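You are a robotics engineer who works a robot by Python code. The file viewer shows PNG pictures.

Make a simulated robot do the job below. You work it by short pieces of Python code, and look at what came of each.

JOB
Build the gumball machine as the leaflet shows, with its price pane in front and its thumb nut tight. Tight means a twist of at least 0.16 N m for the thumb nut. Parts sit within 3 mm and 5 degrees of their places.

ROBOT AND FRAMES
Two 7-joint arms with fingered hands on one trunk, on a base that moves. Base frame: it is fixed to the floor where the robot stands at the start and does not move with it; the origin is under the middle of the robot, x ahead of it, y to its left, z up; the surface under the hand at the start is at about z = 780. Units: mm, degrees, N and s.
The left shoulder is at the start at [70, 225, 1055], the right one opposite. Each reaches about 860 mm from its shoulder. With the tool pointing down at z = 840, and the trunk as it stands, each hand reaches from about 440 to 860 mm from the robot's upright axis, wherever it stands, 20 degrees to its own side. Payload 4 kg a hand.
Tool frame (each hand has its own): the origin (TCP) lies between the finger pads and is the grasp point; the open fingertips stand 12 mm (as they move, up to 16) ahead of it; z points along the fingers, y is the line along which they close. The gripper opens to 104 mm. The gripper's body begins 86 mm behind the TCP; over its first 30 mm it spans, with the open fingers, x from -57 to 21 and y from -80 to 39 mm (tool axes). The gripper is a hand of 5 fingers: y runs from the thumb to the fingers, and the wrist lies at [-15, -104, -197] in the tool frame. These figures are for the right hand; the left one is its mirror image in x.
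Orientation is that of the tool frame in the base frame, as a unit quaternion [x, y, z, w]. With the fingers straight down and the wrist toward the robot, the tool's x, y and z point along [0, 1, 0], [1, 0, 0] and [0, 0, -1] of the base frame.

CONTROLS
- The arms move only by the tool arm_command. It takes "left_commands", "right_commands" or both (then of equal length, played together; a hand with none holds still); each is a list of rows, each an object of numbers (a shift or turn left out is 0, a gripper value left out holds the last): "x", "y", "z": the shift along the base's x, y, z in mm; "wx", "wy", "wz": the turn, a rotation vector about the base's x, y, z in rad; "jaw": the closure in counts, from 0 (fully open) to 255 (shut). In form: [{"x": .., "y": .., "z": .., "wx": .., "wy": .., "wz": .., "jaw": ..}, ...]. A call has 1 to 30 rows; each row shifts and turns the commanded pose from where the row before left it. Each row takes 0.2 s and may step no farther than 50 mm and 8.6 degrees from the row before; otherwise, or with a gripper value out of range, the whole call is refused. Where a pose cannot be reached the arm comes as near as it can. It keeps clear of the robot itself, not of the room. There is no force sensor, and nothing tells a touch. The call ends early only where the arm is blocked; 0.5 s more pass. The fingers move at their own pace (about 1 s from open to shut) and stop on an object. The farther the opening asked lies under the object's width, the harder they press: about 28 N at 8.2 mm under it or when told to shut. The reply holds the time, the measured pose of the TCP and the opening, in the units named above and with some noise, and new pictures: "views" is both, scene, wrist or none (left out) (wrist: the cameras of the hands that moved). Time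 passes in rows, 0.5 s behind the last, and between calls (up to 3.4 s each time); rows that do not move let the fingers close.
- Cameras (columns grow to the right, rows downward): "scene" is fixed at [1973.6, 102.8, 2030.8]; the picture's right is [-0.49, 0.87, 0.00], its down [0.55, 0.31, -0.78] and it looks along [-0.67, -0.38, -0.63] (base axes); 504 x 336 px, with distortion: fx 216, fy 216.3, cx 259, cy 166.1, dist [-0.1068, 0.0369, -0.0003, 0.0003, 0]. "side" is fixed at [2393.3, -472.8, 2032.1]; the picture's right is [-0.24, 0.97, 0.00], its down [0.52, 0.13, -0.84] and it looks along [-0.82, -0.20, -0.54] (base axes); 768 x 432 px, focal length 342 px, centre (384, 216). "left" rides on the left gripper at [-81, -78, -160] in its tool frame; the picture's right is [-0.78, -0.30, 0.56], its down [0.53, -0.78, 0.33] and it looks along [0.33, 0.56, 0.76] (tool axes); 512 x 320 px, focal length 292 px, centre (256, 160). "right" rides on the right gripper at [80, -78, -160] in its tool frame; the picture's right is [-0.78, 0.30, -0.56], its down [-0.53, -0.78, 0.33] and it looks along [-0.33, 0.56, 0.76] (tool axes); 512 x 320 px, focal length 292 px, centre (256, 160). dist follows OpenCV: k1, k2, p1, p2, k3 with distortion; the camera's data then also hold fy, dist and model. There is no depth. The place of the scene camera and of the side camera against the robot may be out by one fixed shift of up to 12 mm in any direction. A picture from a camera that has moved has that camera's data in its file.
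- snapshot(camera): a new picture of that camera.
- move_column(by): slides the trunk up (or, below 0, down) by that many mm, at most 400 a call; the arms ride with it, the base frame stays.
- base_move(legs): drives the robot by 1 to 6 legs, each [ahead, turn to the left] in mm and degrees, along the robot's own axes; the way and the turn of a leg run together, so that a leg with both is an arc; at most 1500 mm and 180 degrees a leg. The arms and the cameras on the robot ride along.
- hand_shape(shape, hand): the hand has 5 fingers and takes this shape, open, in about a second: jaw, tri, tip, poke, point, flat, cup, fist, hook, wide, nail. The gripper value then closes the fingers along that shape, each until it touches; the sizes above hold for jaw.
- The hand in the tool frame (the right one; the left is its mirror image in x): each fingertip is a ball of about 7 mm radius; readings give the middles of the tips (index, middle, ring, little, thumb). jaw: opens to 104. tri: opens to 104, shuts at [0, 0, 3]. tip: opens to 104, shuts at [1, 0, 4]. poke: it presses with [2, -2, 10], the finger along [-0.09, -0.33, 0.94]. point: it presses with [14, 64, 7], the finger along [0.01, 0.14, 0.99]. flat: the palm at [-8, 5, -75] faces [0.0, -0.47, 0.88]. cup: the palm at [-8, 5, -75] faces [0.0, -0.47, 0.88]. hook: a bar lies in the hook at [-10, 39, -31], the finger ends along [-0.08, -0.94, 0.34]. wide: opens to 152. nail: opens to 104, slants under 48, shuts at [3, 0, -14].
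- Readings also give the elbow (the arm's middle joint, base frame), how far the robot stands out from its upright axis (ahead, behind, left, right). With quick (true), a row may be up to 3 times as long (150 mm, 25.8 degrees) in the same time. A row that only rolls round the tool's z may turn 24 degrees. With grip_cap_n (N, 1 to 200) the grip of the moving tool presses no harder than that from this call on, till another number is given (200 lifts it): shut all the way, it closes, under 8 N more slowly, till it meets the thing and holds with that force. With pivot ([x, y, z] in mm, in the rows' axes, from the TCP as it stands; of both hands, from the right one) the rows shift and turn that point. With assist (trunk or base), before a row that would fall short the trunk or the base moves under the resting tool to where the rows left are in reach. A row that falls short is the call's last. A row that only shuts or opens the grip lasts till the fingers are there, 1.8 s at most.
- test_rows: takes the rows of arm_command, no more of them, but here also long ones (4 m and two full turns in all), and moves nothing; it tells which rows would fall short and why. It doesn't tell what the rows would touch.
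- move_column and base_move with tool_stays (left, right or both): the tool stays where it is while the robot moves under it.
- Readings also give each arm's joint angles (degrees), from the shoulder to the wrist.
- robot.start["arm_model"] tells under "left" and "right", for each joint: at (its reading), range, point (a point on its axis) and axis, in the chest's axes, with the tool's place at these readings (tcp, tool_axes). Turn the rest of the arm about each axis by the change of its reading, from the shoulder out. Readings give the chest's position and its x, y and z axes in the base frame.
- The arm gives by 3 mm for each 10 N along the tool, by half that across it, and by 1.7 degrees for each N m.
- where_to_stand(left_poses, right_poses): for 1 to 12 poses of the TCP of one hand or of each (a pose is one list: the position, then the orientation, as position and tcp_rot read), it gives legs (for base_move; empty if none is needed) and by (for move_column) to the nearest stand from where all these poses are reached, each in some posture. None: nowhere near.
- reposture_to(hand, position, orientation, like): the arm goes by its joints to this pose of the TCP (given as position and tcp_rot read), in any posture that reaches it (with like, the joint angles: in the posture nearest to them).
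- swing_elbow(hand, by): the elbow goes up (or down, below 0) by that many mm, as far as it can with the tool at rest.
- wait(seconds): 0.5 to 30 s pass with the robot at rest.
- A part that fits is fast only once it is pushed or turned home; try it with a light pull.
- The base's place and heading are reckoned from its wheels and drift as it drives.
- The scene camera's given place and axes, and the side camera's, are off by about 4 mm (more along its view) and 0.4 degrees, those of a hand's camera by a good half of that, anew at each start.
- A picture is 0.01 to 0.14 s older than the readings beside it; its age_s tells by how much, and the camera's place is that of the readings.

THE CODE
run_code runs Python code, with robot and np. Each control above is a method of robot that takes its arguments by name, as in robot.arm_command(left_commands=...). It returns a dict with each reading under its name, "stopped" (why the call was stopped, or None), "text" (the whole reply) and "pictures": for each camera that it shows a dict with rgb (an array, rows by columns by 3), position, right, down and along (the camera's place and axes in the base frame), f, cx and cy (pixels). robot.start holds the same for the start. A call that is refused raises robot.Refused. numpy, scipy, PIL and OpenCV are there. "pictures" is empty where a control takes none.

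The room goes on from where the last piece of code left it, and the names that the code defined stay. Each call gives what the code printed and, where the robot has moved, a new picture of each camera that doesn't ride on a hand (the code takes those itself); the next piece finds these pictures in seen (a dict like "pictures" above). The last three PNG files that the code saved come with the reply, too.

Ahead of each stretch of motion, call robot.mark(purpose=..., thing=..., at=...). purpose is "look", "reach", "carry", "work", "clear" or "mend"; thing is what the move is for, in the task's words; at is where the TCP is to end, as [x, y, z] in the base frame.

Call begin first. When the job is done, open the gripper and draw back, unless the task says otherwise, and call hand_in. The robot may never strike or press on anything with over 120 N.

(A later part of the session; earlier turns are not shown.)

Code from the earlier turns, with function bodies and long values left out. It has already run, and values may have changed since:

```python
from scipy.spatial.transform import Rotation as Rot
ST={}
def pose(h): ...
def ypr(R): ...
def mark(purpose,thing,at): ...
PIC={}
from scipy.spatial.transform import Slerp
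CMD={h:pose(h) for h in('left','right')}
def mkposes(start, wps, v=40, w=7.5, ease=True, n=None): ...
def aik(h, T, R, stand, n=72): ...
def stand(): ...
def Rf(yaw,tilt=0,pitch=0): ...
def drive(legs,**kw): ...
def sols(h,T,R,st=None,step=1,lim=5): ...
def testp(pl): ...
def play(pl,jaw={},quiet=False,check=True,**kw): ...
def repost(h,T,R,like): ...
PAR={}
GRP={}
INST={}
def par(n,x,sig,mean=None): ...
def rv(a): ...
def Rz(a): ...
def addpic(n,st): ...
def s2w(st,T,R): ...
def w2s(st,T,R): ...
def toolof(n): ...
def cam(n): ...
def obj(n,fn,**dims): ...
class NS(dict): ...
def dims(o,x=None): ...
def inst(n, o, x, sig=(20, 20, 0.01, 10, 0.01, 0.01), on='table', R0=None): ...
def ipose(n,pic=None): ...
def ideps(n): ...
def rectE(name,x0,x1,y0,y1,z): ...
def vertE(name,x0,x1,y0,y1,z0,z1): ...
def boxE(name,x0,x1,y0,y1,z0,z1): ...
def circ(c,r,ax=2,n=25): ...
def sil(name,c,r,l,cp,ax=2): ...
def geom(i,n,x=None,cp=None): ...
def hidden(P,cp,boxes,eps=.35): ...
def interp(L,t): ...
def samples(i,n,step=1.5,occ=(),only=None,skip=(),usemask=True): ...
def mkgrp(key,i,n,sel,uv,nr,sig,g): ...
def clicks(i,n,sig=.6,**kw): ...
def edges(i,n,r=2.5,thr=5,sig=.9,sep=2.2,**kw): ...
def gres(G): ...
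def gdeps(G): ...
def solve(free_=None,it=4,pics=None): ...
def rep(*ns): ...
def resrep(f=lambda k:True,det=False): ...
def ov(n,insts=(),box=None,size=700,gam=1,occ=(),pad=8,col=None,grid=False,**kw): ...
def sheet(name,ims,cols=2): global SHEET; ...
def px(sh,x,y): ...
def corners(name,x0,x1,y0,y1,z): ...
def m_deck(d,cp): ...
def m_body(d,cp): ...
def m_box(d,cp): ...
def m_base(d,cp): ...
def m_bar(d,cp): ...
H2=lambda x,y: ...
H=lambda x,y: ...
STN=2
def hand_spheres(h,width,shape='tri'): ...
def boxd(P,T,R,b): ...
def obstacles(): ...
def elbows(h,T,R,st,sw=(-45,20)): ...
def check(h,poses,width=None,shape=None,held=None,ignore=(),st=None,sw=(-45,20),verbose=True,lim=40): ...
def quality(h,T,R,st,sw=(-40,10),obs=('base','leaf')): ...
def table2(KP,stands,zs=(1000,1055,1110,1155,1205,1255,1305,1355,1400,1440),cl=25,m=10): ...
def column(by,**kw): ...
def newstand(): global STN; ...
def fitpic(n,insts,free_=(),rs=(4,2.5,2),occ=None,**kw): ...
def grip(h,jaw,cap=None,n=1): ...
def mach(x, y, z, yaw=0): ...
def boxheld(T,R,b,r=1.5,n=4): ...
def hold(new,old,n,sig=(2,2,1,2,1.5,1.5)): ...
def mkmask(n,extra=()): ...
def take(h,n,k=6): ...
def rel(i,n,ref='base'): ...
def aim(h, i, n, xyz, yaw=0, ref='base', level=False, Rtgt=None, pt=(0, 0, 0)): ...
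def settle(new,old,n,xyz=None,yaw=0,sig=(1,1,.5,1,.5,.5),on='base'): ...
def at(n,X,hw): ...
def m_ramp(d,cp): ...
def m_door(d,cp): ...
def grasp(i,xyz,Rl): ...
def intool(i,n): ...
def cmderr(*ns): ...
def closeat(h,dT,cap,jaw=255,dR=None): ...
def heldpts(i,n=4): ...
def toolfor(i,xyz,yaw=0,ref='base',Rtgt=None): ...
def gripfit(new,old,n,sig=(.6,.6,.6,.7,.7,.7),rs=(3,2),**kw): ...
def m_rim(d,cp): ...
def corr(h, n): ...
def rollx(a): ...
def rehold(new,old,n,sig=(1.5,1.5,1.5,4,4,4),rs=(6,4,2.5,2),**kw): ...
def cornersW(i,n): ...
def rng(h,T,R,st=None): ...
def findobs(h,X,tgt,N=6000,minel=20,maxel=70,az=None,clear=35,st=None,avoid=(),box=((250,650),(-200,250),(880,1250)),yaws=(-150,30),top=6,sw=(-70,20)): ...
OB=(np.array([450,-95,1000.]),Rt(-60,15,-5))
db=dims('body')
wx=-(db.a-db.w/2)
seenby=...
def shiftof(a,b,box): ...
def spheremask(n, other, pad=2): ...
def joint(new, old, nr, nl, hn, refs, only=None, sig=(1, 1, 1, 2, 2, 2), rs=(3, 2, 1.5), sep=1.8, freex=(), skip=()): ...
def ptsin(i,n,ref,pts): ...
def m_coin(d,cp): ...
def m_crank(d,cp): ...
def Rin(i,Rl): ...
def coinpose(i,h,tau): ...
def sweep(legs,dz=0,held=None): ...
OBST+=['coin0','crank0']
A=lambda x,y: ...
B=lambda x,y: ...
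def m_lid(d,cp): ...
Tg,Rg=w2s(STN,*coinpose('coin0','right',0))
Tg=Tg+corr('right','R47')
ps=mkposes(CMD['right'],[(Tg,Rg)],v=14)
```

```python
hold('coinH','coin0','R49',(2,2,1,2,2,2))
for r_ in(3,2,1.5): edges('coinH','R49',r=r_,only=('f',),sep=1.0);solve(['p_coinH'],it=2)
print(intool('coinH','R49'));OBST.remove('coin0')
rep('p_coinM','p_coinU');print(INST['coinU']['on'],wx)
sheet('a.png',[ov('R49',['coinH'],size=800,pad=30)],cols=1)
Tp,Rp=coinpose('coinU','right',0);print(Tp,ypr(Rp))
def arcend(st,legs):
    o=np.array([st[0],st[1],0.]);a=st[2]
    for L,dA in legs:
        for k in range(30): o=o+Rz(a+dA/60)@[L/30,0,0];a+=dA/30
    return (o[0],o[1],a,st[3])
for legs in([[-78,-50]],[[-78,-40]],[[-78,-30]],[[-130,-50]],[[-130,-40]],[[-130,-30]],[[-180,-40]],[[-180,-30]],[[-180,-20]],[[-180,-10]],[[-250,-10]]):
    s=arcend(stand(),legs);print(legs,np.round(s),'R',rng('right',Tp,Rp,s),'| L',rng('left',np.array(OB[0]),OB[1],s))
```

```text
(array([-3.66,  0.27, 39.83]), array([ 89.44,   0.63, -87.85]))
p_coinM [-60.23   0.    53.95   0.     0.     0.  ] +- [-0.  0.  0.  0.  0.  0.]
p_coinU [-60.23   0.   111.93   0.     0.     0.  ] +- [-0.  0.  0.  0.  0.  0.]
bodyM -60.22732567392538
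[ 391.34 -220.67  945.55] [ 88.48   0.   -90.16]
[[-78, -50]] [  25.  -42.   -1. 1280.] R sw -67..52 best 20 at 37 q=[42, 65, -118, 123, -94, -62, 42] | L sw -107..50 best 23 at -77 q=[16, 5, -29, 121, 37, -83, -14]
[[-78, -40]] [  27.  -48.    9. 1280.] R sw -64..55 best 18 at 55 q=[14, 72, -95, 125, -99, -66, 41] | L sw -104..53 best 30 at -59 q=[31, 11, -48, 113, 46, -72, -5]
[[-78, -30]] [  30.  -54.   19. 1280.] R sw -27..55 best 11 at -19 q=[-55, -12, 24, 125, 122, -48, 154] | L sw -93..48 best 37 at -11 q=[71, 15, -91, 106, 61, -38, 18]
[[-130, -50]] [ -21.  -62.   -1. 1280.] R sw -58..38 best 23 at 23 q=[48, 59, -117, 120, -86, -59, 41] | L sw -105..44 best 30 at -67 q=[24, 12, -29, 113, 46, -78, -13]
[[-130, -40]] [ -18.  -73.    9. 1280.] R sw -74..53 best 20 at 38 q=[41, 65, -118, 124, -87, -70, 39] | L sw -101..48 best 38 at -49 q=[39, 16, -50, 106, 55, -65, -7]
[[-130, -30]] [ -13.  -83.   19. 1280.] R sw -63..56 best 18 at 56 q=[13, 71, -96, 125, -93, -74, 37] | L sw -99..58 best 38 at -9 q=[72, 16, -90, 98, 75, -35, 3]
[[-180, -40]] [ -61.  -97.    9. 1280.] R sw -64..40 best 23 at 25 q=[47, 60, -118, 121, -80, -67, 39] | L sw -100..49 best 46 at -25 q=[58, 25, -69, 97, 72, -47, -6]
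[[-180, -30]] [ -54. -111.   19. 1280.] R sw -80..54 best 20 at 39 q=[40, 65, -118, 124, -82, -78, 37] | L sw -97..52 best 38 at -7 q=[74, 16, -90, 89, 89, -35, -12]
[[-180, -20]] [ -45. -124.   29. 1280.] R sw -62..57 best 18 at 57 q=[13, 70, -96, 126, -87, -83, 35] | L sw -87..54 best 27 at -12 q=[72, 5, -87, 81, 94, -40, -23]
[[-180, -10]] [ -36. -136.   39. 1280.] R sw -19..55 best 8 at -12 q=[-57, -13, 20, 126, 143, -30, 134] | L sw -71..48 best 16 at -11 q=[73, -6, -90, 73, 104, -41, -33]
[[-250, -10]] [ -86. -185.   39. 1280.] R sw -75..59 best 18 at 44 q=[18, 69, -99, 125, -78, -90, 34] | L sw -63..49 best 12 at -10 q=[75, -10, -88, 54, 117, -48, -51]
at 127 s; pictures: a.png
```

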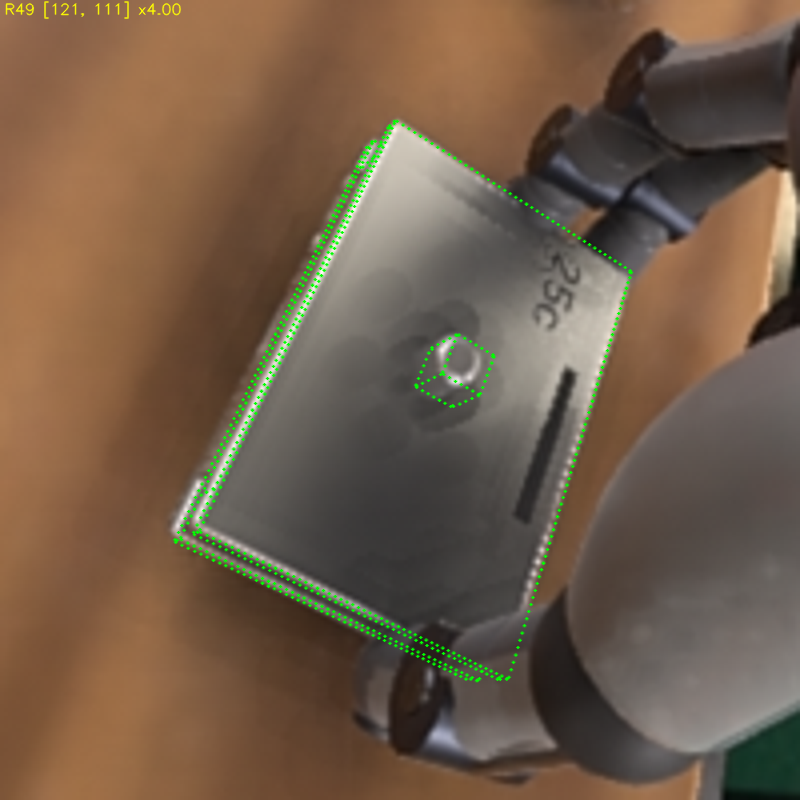

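```python
am=robot.start['arm_model']['right'];print([j['range'] for j in am['joints']] if 'joints' in am else am)
for legs in([[-78,-50]],[[-180,-50]]):
    s=arcend(stand(),legs);print(legs,np.round(s));e=elbows('right',Tp,Rp,s,(-130,60))
    for El,q,a,m in list(zip(*e[2:]))[::1]: print(q.round().astype(int),int(m),int(a),El.round())
```

```text
{'at': [29.77, 111.53, -3.57, 115.44, 105.31, -71.23, 23.64], 'range': [[-66.0, 170.0], [-23.0, 147.0], [-147.0, 147.0], [2.0, 144.0], [-164.0, 164.0], [-115.0, 115.0], [-172.0, 172.0]], 'point': [[69.8, -154.8, 0.1], [69.8, -224.8, 0.1], [51.8, -316.9, 31.7], [27.6, -532.2, 114.2], [119.9, -511.6, 150.1], [306.8, -431.7, 206.0], [339.9, -431.7, 162.1]], 'axis': [[0.0, -1.0, 0.0002], [-0.8679, -0.0001, -0.4967], [-0.1823, -0.9302, 0.3186], [-0.4071, 0.3663, 0.8367], [0.8865, 0.3791, 0.2654], [0.3196, -0.9163, 0.2412], [0.602, -0.0001, -0.7985]], 'slides': [False, False, False, False, False, False, False], 'tcp': [411.3, -416.7, 8.8], 'tool_axes': [[0.0007, 1.0, 0.0003], [1.0, -0.0007, 0.0003], [0.0003, 0.0003, -1.0]]}
[[-78, -50]] [  25.  -42.   -1. 1280.]
[-41   2   9 123 105 -43 169] 2 -67 [-111. -277. 1018.]
[  61   56 -143  123  -87  -75   41] 3 52 [ 249. -538. 1174.]
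[  53   61 -132  123  -90  -69   41] 14 44 [ 217. -551. 1166.]
[  42   65 -118  123  -94  -62   42] 20 37 [ 184. -560. 1157.]
[  27   67 -101  123  -97  -55   42] 20 29 [ 150. -565. 1147.]
[  10   67  -82  123 -102  -48   44] 20 22 [ 116. -564. 1136.]
[  -5   65  -64  123 -106  -42   46] 20 14 [  82. -560. 1125.]
[ -17   62  -49  123 -112  -35   50] 20 7 [  50. -550. 1113.]
[ -25   57  -38  123 -120  -29   55] 20 0 [  20. -537. 1101.]
[ -31   52  -29  123 -132  -24   64] 20 -7 [  -9. -519. 1090.]
[ -36   46  -22  123 -148  -19   78] 16 -15 [ -35. -497. 1078.]
[-42  27  -7 123 143 -20 141] 20 -37 [ -92. -414. 1046.]
[-42  21  -3 123 128 -25 153] 18 -45 [-103. -381. 1038.]
[-42  14   1 123 118 -31 161] 10 -52 [-110. -347. 1030.]
[-42   8   5 123 111 -37 166] 5 -60 [-113. -313. 1023.]
[[-180, -50]] [ -66.  -82.   -1. 1280.]
[  73   42 -144  116  -71  -76   47] 2 39 [ 234. -524. 1190.]
[  67   47 -136  116  -74  -69   45] 10 31 [ 210. -542. 1176.]
[  60   51 -127  116  -77  -63   43] 20 24 [ 183. -557. 1161.]
[  52   54 -116  116  -80  -57   41] 27 16 [ 155. -567. 1144.]
[  41   56 -103  116  -83  -50   40] 27 9 [ 126. -573. 1127.]
[ 30  57 -89 116 -86 -44  39] 27 1 [  97. -575. 1110.]
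[ 19  56 -76 116 -89 -37  39] 27 -5 [  67. -572. 1092.]
[  9  54 -63 116 -93 -31  39] 27 -13 [  39. -565. 1075.]
[  1  51 -52 116 -98 -24  40] 27 -20 [  12. -553. 1058.]
[  -6   46  -43  116 -105  -18   44] 27 -28 [ -14. -538. 1042.]
[ -12   42  -35  116 -118  -12   54] 27 -35 [ -38. -518. 1028.]
[ -16   36  -28  116 -150   -7   82] 13 -43 [ -59. -495. 1014.]
[-19  31 -22 116 149  -7 140] 14 -50 [ -78. -469. 1002.]
[-21  25 -17 116 118 -12 168] 4 -58 [ -93. -440.  992.]
[ -12   42  -35  116   62   12 -126] 27 -35 [ -38. -518. 1028.]
[-16  36 -28 116  30   7 -98] 27 -43 [ -59. -495. 1014.]
[-19  31 -22 116 -31   7 -40] 27 -50 [ -78. -469. 1002.]
[-21  25 -17 116 -62  12 -12] 27 -58 [ -93. -440.  992.]
at 127 s; pictures: none, as the robot has not moved
```

```python
def ride(T,R,s0,s1):
    # pose T,R at stand s0 -> where it is at stand s1
    Q=Rz(s1[2]-s0[2]);return Q@(np.array(T,float)-[s0[0],s0[1],s0[3]])+[s1[0],s1[1],s1[3]],Q@R
def sweep2(legs,P,st=None,verbose=True):
    st=st or stand();O=obstacles();res={};o=np.array([st[0],st[1],0]);a=st[2];o0=o.copy()
    for L,dA in legs:
        for k in range(30):
            o=o+Rz(a+dA/60)@[L/30,0,0];a+=dA/30
            for nm,p in P.items():
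                X=(p[:,:3]-o0)@Rz(a-st[2]).T+o
                for on,bs in O.items():
                    d=min((boxd(X,*b)-p[:,3]).min() for b in bs)
                    if d<60: res[nm+'-'+on]=min(res.get(nm+'-'+on,99),round(float(d)))
    if verbose: print('sweep ends',o[:2].round(),round(a,1),res)
    return res
def handpts(h,T,R,width,shape='tri',held=None):
    S=hand_spheres(h,width,shape)
    if held is not None: S=np.vstack([S,held])
    return np.c_[S[:,:3]@R.T+T,S[:,3]]
def track(h,poses,st=None,q0=None,verbose=True):
    # follow the poses with the least joint change
    st=st or stand();q=np.array(ST[h+'_joint angles'] if q0 is None else q0,float);out=[]
    for T,R in poses:
        r,D=aik(h,T,R,st,180)
        if r is None: print('far');return out
        Q,mg,El=r;c=np.linalg.norm(Q-q,axis=1)+3*np.clip(15-mg,0,None);i=c.argmin();
        if verbose: print(Q[i].round().astype(int),int(mg[i]),'step',int(np.abs(Q[i]-q).max()),El[i].round().astype(int),np.round(T).astype(int))
        q=Q[i];out.append((q,mg[i],El[i]))
    return out
s1=arcend(stand(),[[-78,-50]])
Th,Rh=ride([352,-235,1105],Rp,s1,stand());print(Th,ypr(Rh))
T0,R0=CMD['right'];sl=Slerp([0,1],Rot.from_matrix([R0,Rh]))
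wps=[(T0+[-3,0,45],R0),(T0+[-70,5,190],sl(.2).as_matrix()),(np.array([610,45,1095.]),sl(.6).as_matrix()),(Th,Rh)]
ps=mkposes(CMD['right'],wps,v=42,w=7.5);hp=heldpts('coinH')
check('right',ps,held=hp,sw=(-60,60));track('right',ps);print(testp({'right':ps}))
sweep2([[-78,-50]],{'r':handpts('right',Th,Rh,69,'tri',hp),'l':handpts('left',*pose('left'),104,'jaw')})
```

```text
[ 452.16  115.76 1105.  ] [138.48   0.   -90.16]
check 17 {'hand-table': (36, 0, 16), 'held-table': (22, 0, ''), 'arm-base': (-42, 4, ''), 'NOIK': [10, 11, 12, 13, 14, 15, 16], 'held-leaf': (14, 15, '')}
[ 16  59 -18  55 101 -58 -73] 53 step 5 [ 565 -236 1116] [831 -11 828]
[ 10  64 -13  65 102 -57 -68] 57 step 10 [ 562 -264 1137] [826 -11 869]
[ -2  70  -5  77 105 -52 -66] 58 step 12 [ 554 -296 1165] [814 -10 908]
[-18  70  14  87 101 -52 -63] 48 step 18 [ 535 -320 1170] [796  -9 946]
[-27  65  29  98  95 -55 -61] 38 step 15 [ 511 -337 1157] [774  -7 981]
[-32  59  39 107  91 -57 -61] 34 step 9 [ 484 -348 1138] [ 751   -4 1010]
[-35  55  44 115  89 -57 -63] 28 step 8 [ 459 -355 1124] [ 726    2 1034]
[-36  50  48 124  87 -57 -66] 20 step 8 [ 435 -359 1109] [ 698   11 1056]
[-37  44  50 131  85 -56 -69] 12 step 7 [ 411 -358 1093] [ 668   22 1074]
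[-38  39  50 138  84 -54 -74] 6 step 6 [ 385 -356 1078] [ 639   34 1088]
[-40  34  49 143  83 -51 -81] 0 step 7 [ 355 -355 1068] [ 610   45 1095]
[-42  29  46 147  84 -46 -91] -3 step 9 [ 323 -355 1063] [ 582   56 1098]
[ -44   24   42  151   85  -44 -103] -6 step 12 [ 289 -348 1056] [ 553   68 1101]
[ -46   18   36  153   86  -41 -117] -8 step 14 [ 257 -342 1055] [ 525   81 1103]
[ -49   14   30  154   89  -39 -133] -10 step 15 [ 228 -336 1057] [ 496   94 1104]
[ -51   10   23  154   92  -39 -150] -10 step 16 [ 203 -329 1061] [ 467  109 1105]
[ -52    9   19  154   93  -39 -158] -9 step 8 [ 193 -326 1063] [ 452  116 1105]
TEST: right hand would fall short: row 12, 13, 14, 15, 16, 17 (row 12: joint 4 at its end (1 is at the shoulder); short by 24.0 mm and 6.0 degrees; the last pose is in reach with the trunk moved by 100.0 mm; with assist the robot looks for a place from which the rows are in reach)
right fingertips at the last pose, as now bent (base frame): [[449.0, -26.0, 1095.0], [449.0, -26.0, 1113.0], [411.0, -96.0, 1129.0], [406.0, -99.0, 1140.0], [485.0, -100.0, 1104.0]]
False
sweep ends [ 25. -42.] -0.9 {'r-leaf': 15, 'l-leaf': 48, 'r-base': 36}
at 127 s; pictures: scene, side
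```

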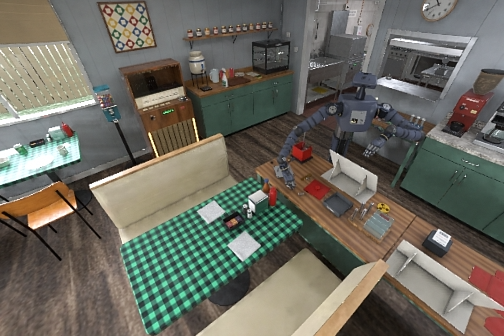

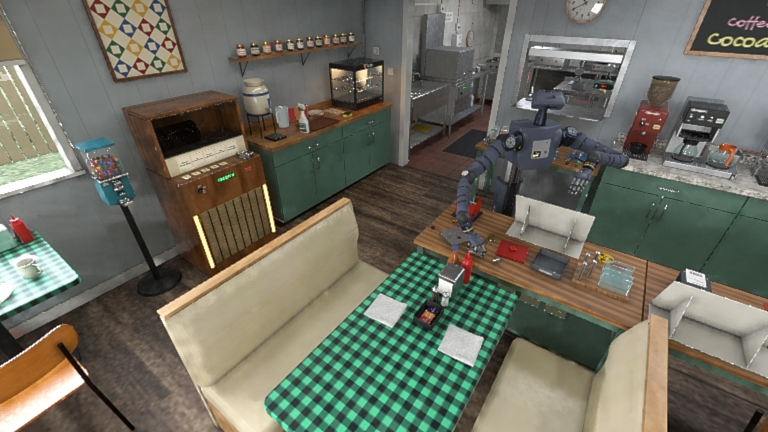

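```python
T0,R0=CMD['right'];Tl=np.array([775,10,965.]);Rl_=Rf(92,-12)
ps=mkposes(CMD['right'],[(T0+[-2,0,40],R0),(Tl,Rl_)],v=40)
check('right',ps,held=hp,sw=(-20,30))
Ta,Ra=ride(Tl,Rl_,stand(),s1);print(Ta,ypr(Ra))
Tin=Tp+[-25,0,22]
ps2=mkposes((Ta,Ra),[(np.array([400,-380,975.]),Slerp([0,1],Rot.from_matrix([Ra,Rp]))(.55).as_matrix()),(Tin,Rp)],v=42)
o=track('right',ps,verbose=False);track('right',ps2,st=s1,q0=o[-1][0])
mark('carry','coin plate',Tp+[0,0,-22])
play({'right':ps})
take('right','R50');rehold('coinH2','coinH','R49',sig=(.01,)*6,rs=(1,)) if 0 else None
sweep([[-78,-50]],held={'right':np.c_[hp[:,:3],hp[:,3]]})
sheet('a.png',[ov('R50',['coinH'],size=700,pad=30)],cols=1)
```

```text
check 6 {'hand-table': (33, 0, 16), 'held-table': (19, 0, '')}
[ 478.5  -550.29  965.  ] [ 42.  -0. -12.]
[-28  72  22 101  92 -49 -54] 37 step 7 [  58 -583 1188] [ 471 -538  966]
[-35  65  29 110  85 -47 -55] 30 step 8 [  25 -570 1164] [ 457 -514  969]
[-39  58  33 117  80 -44 -59] 26 step 7 [  -4 -552 1141] [ 444 -489  971]
[-43  53  33 123  76 -40 -64] 20 step 6 [ -30 -536 1129] [ 431 -463  973]
[-46  48  32 128  73 -34 -70] 15 step 6 [ -54 -518 1120] [ 420 -437  974]
[-49  44  30 132  72 -29 -79] 11 step 8 [ -75 -500 1114] [ 410 -410  975]
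[-52  42  26 134  72 -21 -89] 9 step 10 [ -90 -491 1117] [ 401 -383  975]
[-56  46  19 136  72  -8 -97] 8 step 12 [ -90 -505 1139] [ 393 -355  975]
[ -58   51   11  136   71    4 -105] 8 step 12 [ -77 -523 1153] [ 386 -326  974]
[ -55   52    1  135   62   12 -107] 9 step 9 [ -66 -527 1148] [ 379 -297  973]
[ -50   52   -9  133   54   17 -110] 10 step 9 [ -56 -525 1134] [ 373 -267  971]
[ -44   52  -18  131   48   21 -113] 13 step 9 [ -45 -521 1116] [ 368 -236  969]
[ -41   51  -22  129   45   22 -115] 14 step 4 [ -39 -517 1106] [ 366 -221  968]
EXTRA {"right joints allow a turn about the tool's z of": [60.0, -150.0]}
right at [776.5  12.1 965.1] ypr [ 92.   -0.  -11.8] err [1.5 2.1 0.1] [-0.   0.2 -0. ] w 68.6 q [-13, 96, -15, 95, 125, -29, -65] elb [ 574 -301 1306] {'cam': 225, 'wrist': 288, 'fore': 193, 'leaf': 284} n 6 t 128.9
sweep ends [ 24. -42.] -0.9 {'left hand-leaf': 48}
at 129 s; pictures: scene, side, a.png
```

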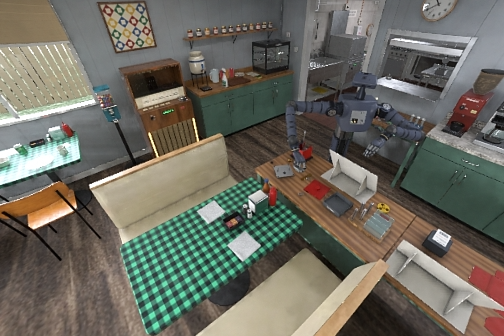

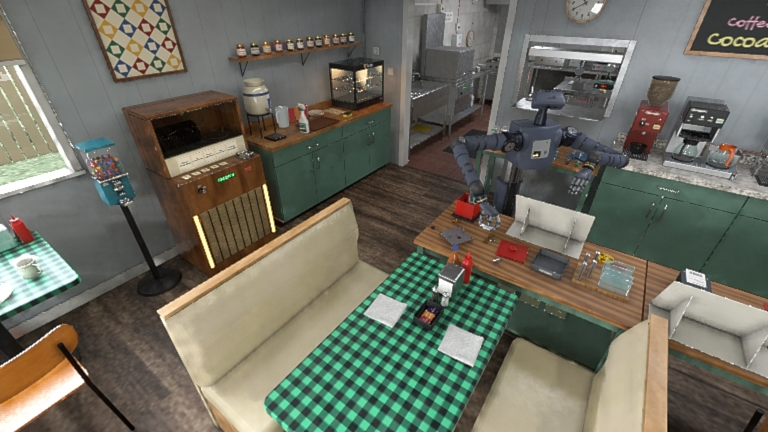

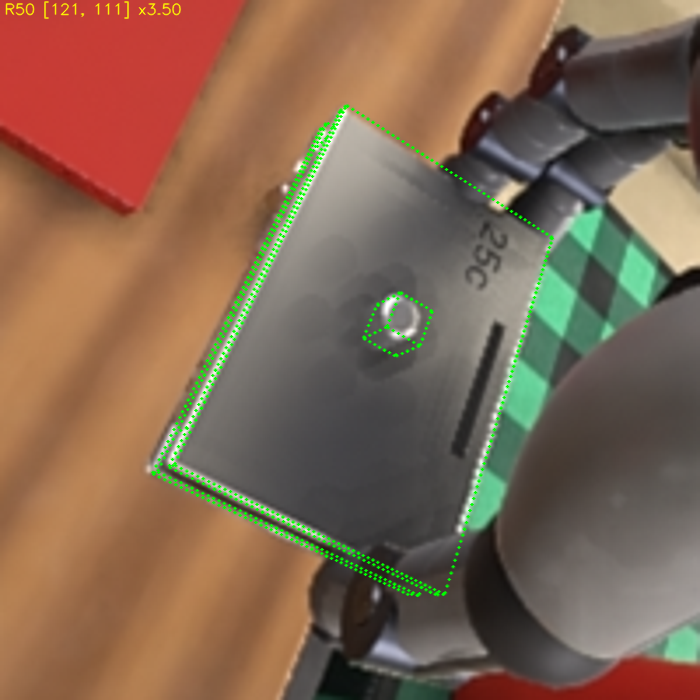

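```python
LEG=[[-140,-50]]
m=sweep(LEG,held={'right':hp})
if m>30:
    drive(LEG);newstand()
    take('left','L51');take('right','R51')
    sheet('a.png',[ov('L51',['bodyM','base','doorM','deck0'],box=(0,0,512,320),size=1000),ov('R51',['coinH','deck0'],box=(0,0,512,320),size=1000)],cols=1)
```

```text
sweep ends [-31. -67.] -0.9 {}
left [ 422.84  -66.87 1114.6 ] ypr [-54.86  15.04  -3.02] w 103.5 q [68.1, 41.9, -66.0, 125.5, 61.9, -57.9, 27.9] elb [ 280.33  363.27 1189.6 ]
right [ 429.75 -571.96  965.6 ] ypr [ 42.79  -0.07 -11.62] w 68.6 q [-12.8, 96.0, -14.7, 95.1, 124.4, -29.4, -65.1] elb [  58.31 -626.69 1307.3 ]
t 131.7 chest [ -32.22  -69.75 1280.5 ] head -0.3 stopped None
at 132 s; pictures: scene, side, a.png
```

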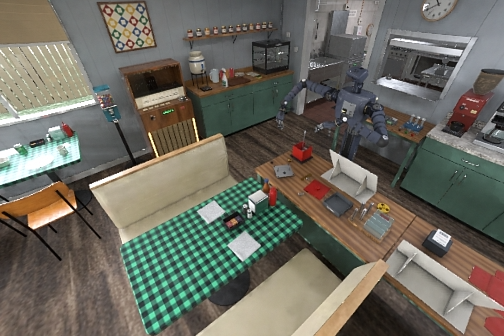

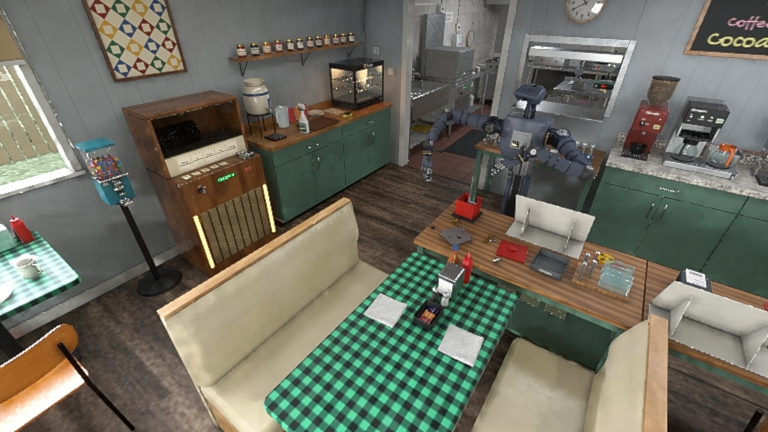

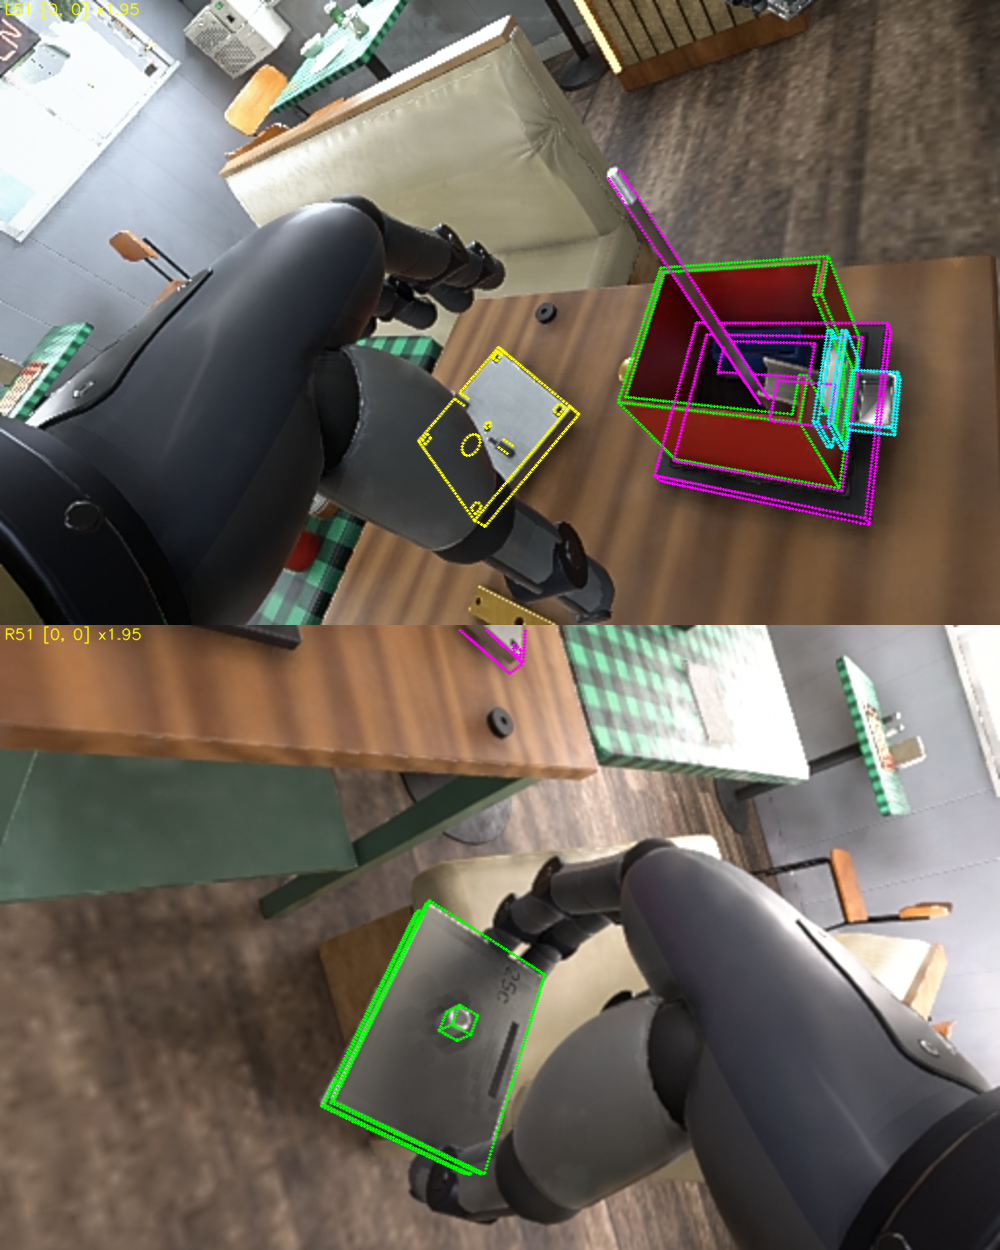

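```python
fitpic('L51',['bodyM','deck0'],rs=(3,2,2))
Tp,Rp=toolfor('coinH',[wx,0,db.h+14],ref='bodyM');print(Tp,ypr(Rp))
T0,R0=CMD['right']
ps=mkposes(CMD['right'],[(np.array([385,-390,975.]),Slerp([0,1],Rot.from_matrix([R0,Rp]))(.6).as_matrix()),(Tp+[-3,-25,6],Rp),(Tp,Rp)],v=42)
check('right',ps,held=hp,sw=(-60,60));track('right',ps);print(testp({'right':ps}))
pl=mkposes(CMD['left'],[(np.array(OB[0],float),OB[1])],n=len(ps));check('left',pl);print(testp({'right':ps,'left':pl}))
sheet('a.png',[ov('R51',[],box=(215,0,295,70),size=900),ov('L51',[],box=(205,150,305,275),size=900)],cols=2)
```

```text
('bodyM', 'L51', 'e') 393 med|r| 0.18 ; ('deck0', 'L51', 'e') 83 med|r| 0.07 ; 
pic_L51 [ 0.01 -0.04  0.33  0.03 -0.04 -0.01] +- [0.69 0.69 0.41 0.07 0.06 0.09]
st_6 [1.59 1.17 0.15] +- [0.78 0.77 0.11]
[ 389.55 -221.41  958.39] [ 87.78   0.64 -88.01]
check 14 {'held-bodyM': (14, 13, ''), 'held-base': (36, 13, ''), 'hand-bodyM': (38, 13, 16)}
[ -8  99 -24 100 129 -23 -70] 34 step 8 [  59 -622 1323] [ 425 -561  967]
[  2 102 -37 108 132 -13 -78] 32 step 13 [  49 -621 1336] [ 416 -538  970]
[  9 103 -46 114 139  -4 -91] 24 step 13 [  40 -620 1341] [ 407 -515  972]
[ 16 102 -56 120 122   4 -82] 24 step 16 [  31 -621 1336] [ 400 -491  973]
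[ 12 102 -56 125 119  14 -87] 19 step 9 [  35 -621 1336] [ 393 -466  974]
[ 10 100 -58 128 117  21 -94] 15 step 7 [  38 -623 1325] [ 389 -440  975]
[  13   97  -63  130  115   27 -103] 13 step 8 [  39 -625 1304] [ 386 -414  975]
[  13   93  -66  132  112   32 -110] 12 step 7 [  43 -626 1280] [ 385 -387  975]
[  22   88  -77  132  108   36 -117] 12 step 11 [  50 -624 1254] [ 385 -361  974]
[  19   83  -76  131  103   39 -123] 13 step 6 [  58 -620 1226] [ 385 -333  973]
[  18   78  -78  129   98   41 -128] 14 step 5 [  67 -613 1197] [ 386 -305  971]
[  18   72  -79  127   94   42 -133] 17 step 5 [  76 -603 1167] [ 386 -274  968]
[  18   66  -80  124   90   42 -139] 19 step 6 [  86 -589 1137] [ 387 -240  963]
[  18   62  -79  124   93   42 -143] 20 step 4 [  90 -578 1118] [ 390 -221  958]
True
check 14 {}
True
at 132 s; pictures: scene, side, a.png
```

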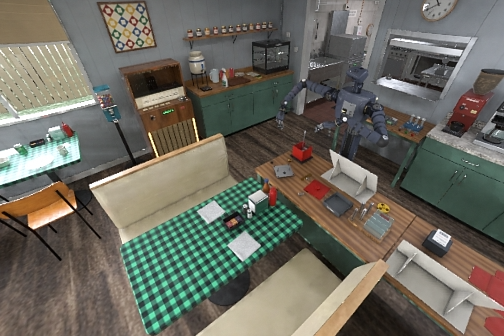

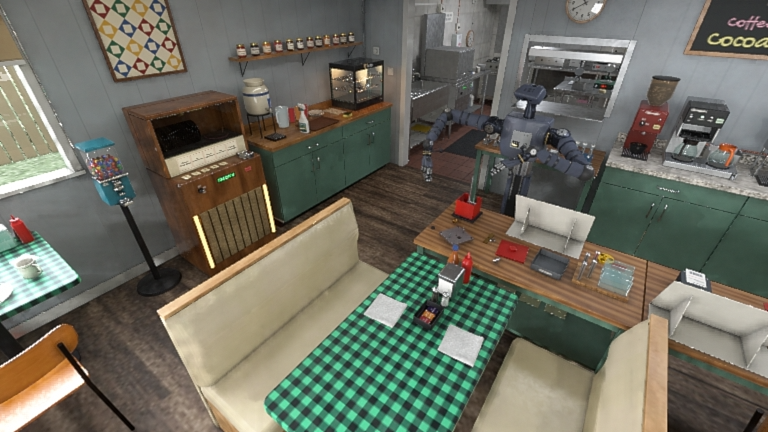

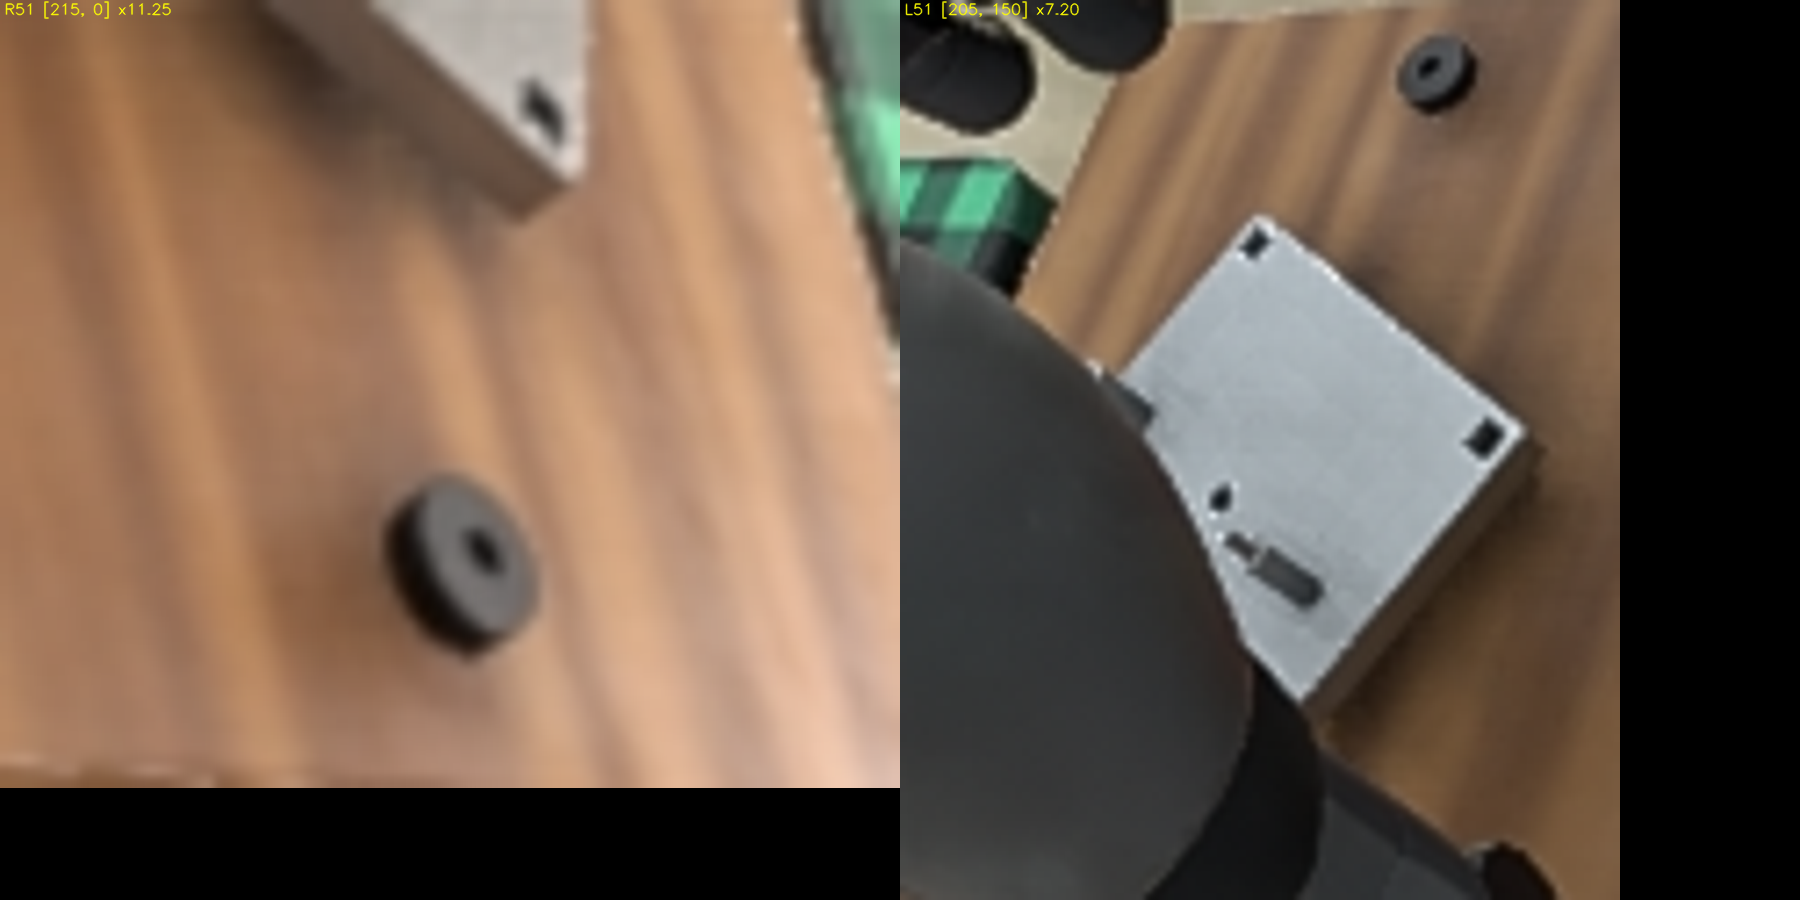

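```python
mark('carry','coin plate',Tp+[0,0,-33])
play({'right':ps,'left':pl})
take('right','R52');take('left','L52');PIC['L52']['cmds']=dict(CMD);PIC['R52']['cmds']=dict(CMD)
seenby('coin52','coinH','R52')
sheet('a.png',[ov('R52',['coinH','bodyM','doorM'],box=(0,0,512,320),size=1100),ov('L52',['coin52','bodyM','doorM'],box=(0,0,512,320),size=1100)],cols=1)
```

```text
EXTRA {"left joints allow a turn about the tool's z of": [180.0, -150.0], "right joints allow a turn about the tool's z of": [280.0, -10.0]}
right at [ 391.3 -224.7  956.9] ypr [ 87.6   1.  -88.1] err [ 1.7 -3.3 -1.5] [ 0.4 -0.1 -0.2] w 68.5 q [20, 63, -82, 123, 93, 43, -142] elb [  97 -577 1123] {'cam': 222, 'wrist': 135, 'fore': 227, 'leaf': 389} n 14 t 135.0
left at [ 449.   -93.7 1001.2] ypr [-59.9  15.   -4.7] err [-1.   1.3  1.2] [ 0.2 -0.3  0.2] w 103.5 q [58, 36, -73, 111, 60, -44, 12] elb [ 274  335 1140] {'cam': 214, 'wrist': 149, 'fore': 229, 'leaf': 92} n 14 t 135.0
at 135 s; pictures: scene, side, a.png
```

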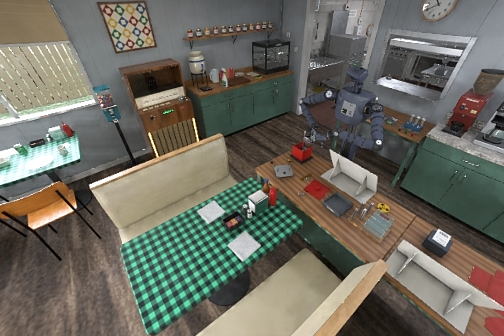

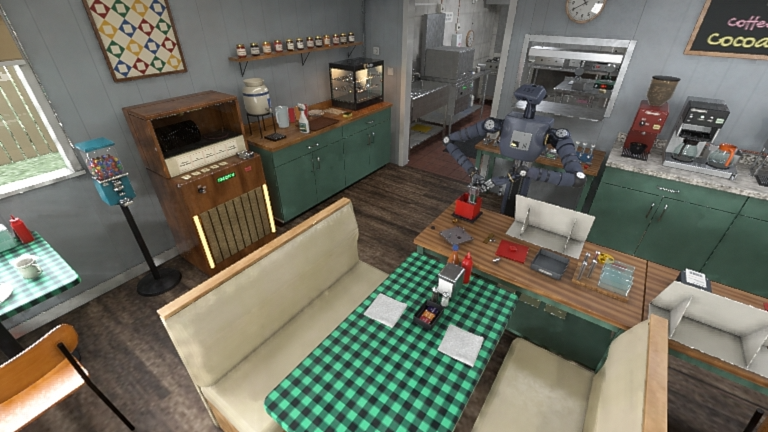

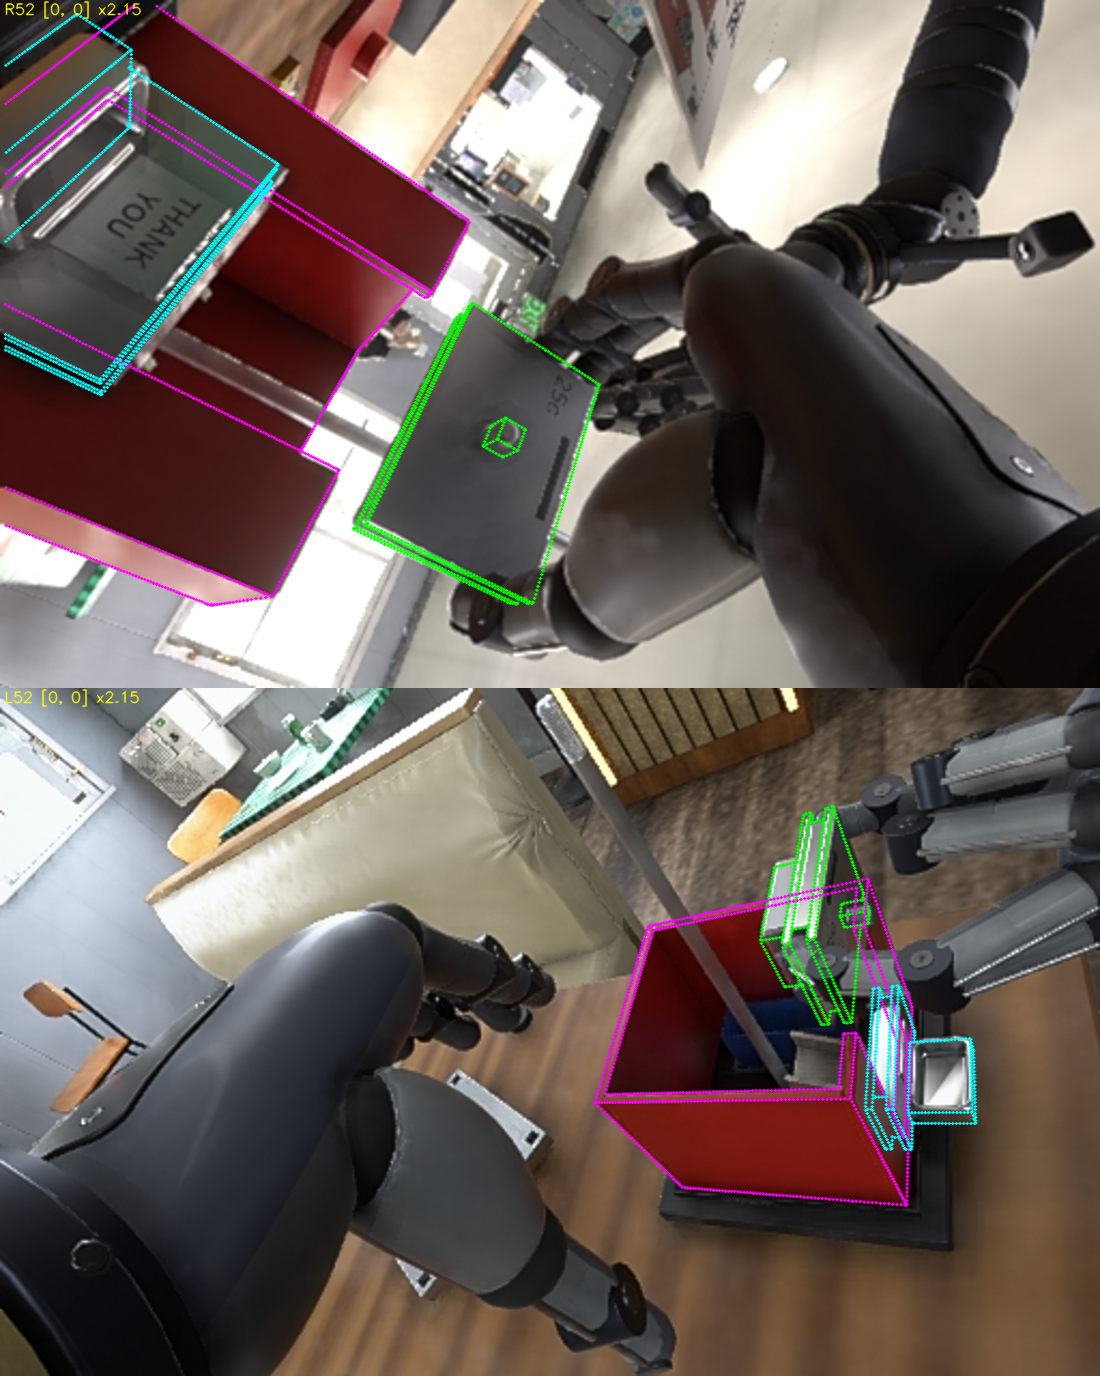

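```python
PIC['R52']['shape']='tri';spheremask('L52','R52')
joint('coin52','coinH','R52','L52','R52',{'bodyM':dict(skip=('ob',)),'base':dict(only=('rod','thr'))},only=('f','k','ct'),sep=1.5,freex=['st_6'])
print(rel('coin52','R52','bodyM'),wx);dc=dims('coin')
print(ptsin('coin52','R52','bodyM',[(0,30.2,0),(0,-30.2,0)]))
sheet('a.png',[ov('R52',['coin52','bodyM'],size=800,pad=15,occ=['coin52','bodyM'],gam=.7),ov('L52',['coin52','bodyM'],size=800,pad=15,occ=['coin52','bodyM']),ov('R52',['doorM'],box=(0,10,170,190),size=800,gam=.6),ov('L52',['doorM'],size=800,pad=10)],cols=2)
```

```text
('bodyM', 'R52', 'e') 652 med|r| 0.17 ; ('base', 'R52', 'e') 138 med|r| 0.59 ; ('coin52', 'R52', 'e') 64 med|r| 0.27 ; ('bodyM', 'L52', 'e') 431 med|r| 0.21 ; ('base', 'L52', 'e') 250 med|r| 0.17 ; ('coin52', 'L52', 'e') 141 med|r| 0.29 ; 
p_coin52 [40.28 -0.33  4.53  1.18  0.75  2.27] +- [0.13 0.22 0.24 0.28 0.2  0.29]
pic_R52 [-0.68 -0.01 -1.04 -0.03 -0.08  0.03] +- [0.16 0.13 0.05 0.04 0.06 0.05]
pic_L52 [ 1.56 -0.65 -1.14  0.05  0.1  -0.07] +- [0.2  0.21 0.3  0.06 0.04 0.06]
(array([-59.8 ,  -2.65, 119.62]), array([-0.92,  2.06,  1.42])) -60.22732567392538
[[-59.29  27.53 120.37]
 [-60.31 -32.84 118.87]]
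at 135 s; pictures: a.png
```

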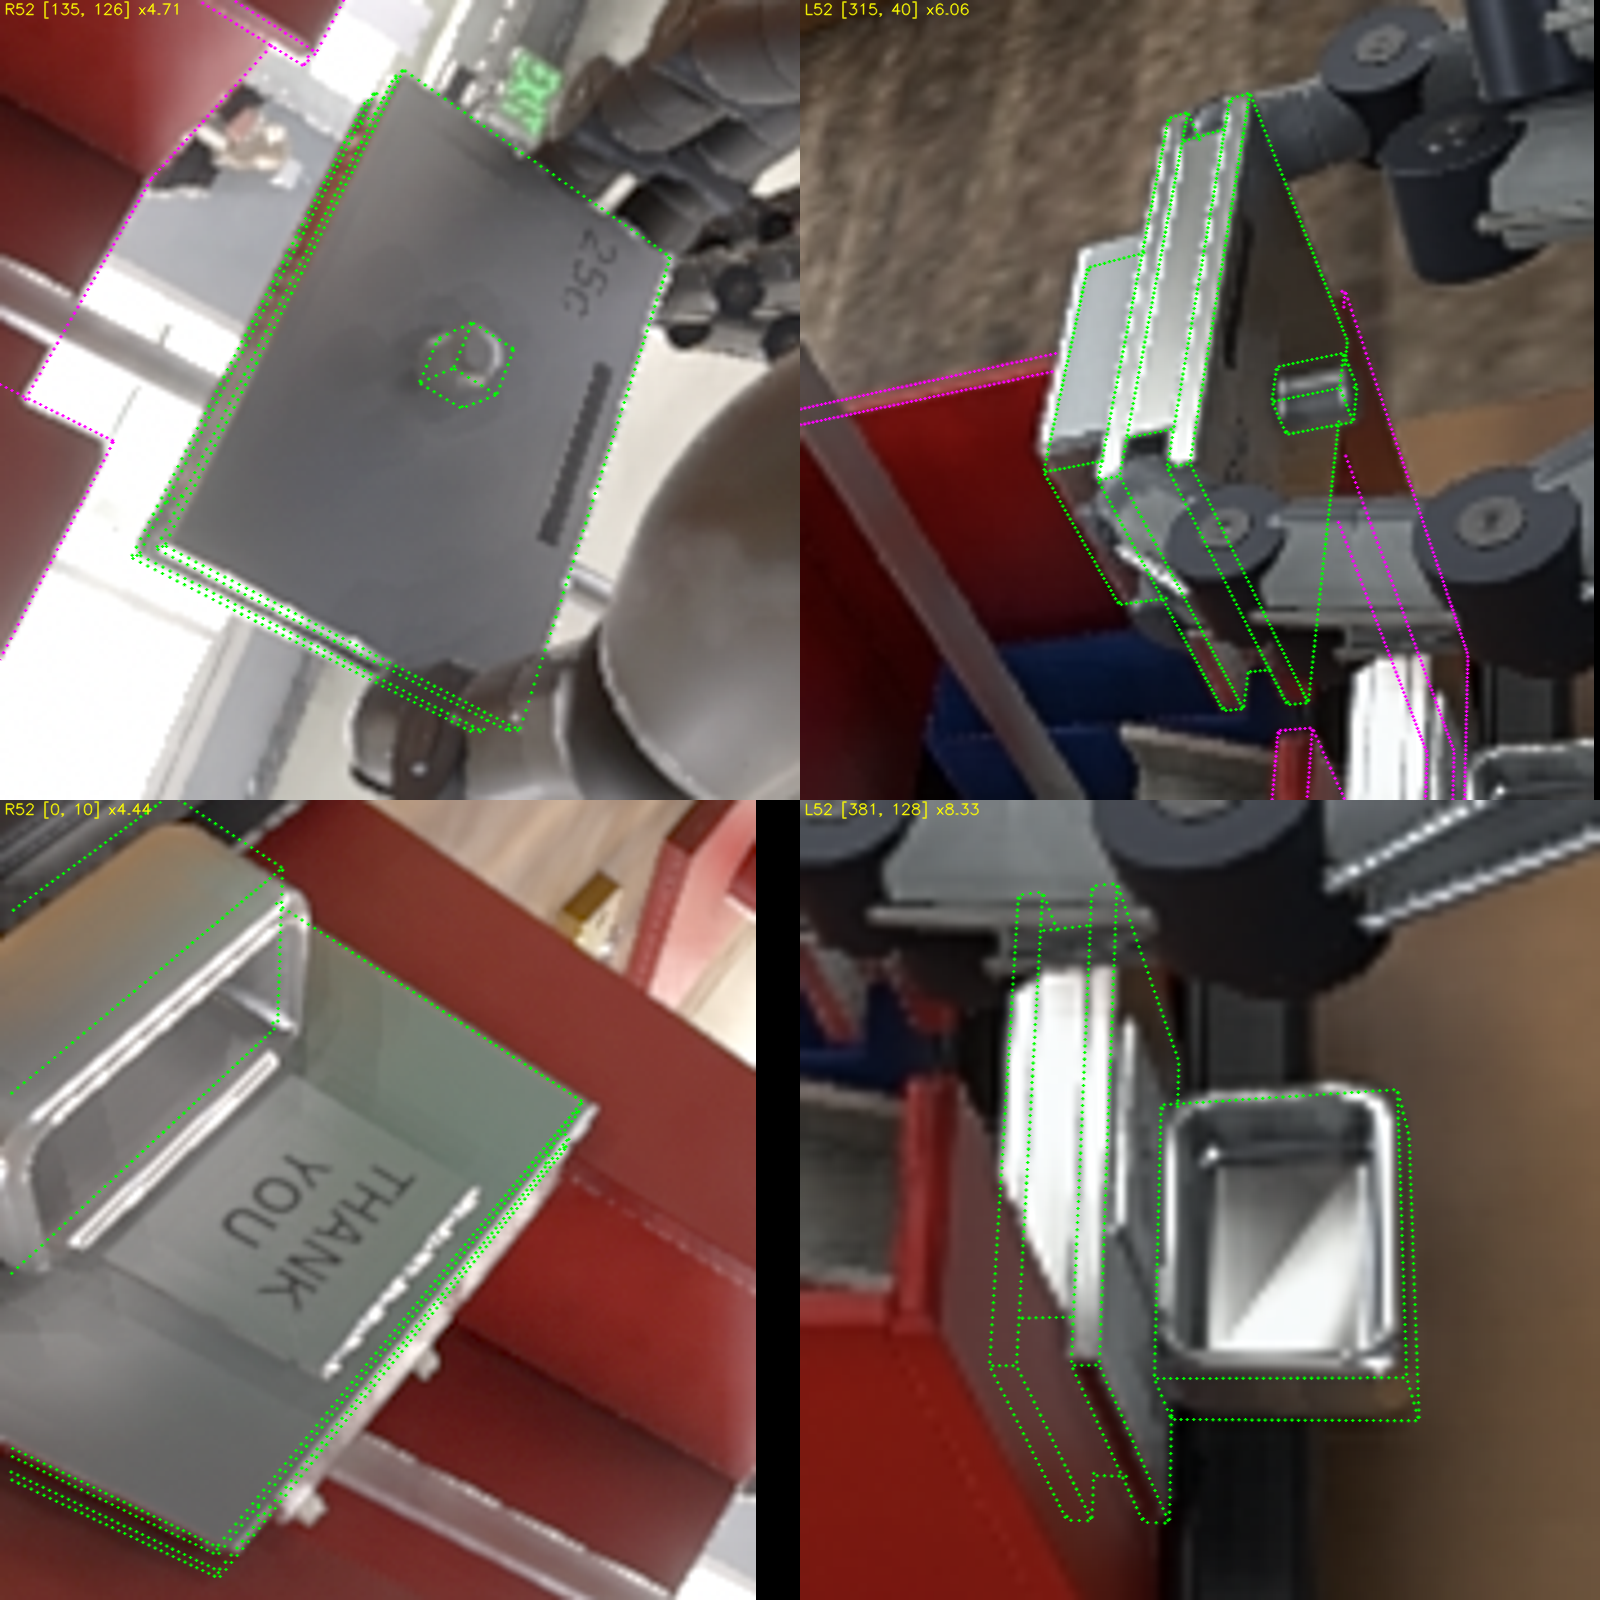

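```python
rep('p_doorM');print(INST['doorM']['on'])
sheet('a.png',[ov('R52',[],box=(0,0,100,100),size=900,gam=.5),ov('R52',['doorM','bodyM'],box=(0,0,100,100),size=900,gam=.5),ov('L52',[],box=(395,165,465,245),size=900,gam=.5),ov('L52',['doorM','bodyM'],box=(395,165,465,245),size=900,gam=.5)],cols=2)
c=cam('R52');Tb,Rb=ipose('bodyM')
def onplane(n,uv,ref,ax,val):
    c=cam(n);Tb,Rb=ipose(ref,n);o=Rb.T@(c['position']-Tb);d=Rb.T@(c['right']*(uv[0]-c['cx'])/c['f']+c['down']*(uv[1]-c['cy'])/c['f']+c['along']);return (o+d*(val-o[ax])/d[ax]).round(2)
for q in((134,78.5),(131.5,78),(50,179),(53,179)): print(q,onplane('R52',q,'bodyM',0,wx-6))
```

```text
p_doorM [-60.23   0.    10.95   0.     0.     0.  ] +- [-0.  0.  0.  0.  0.  0.]
bodyM
(134, 78.5) [-66.23  37.72  55.63]
(131.5, 78) [-66.23  37.02  54.39]
(50, 179) [-66.23 -37.24  54.69]
(53, 179) [-66.23 -36.64  55.68]
at 135 s; pictures: a.png
```

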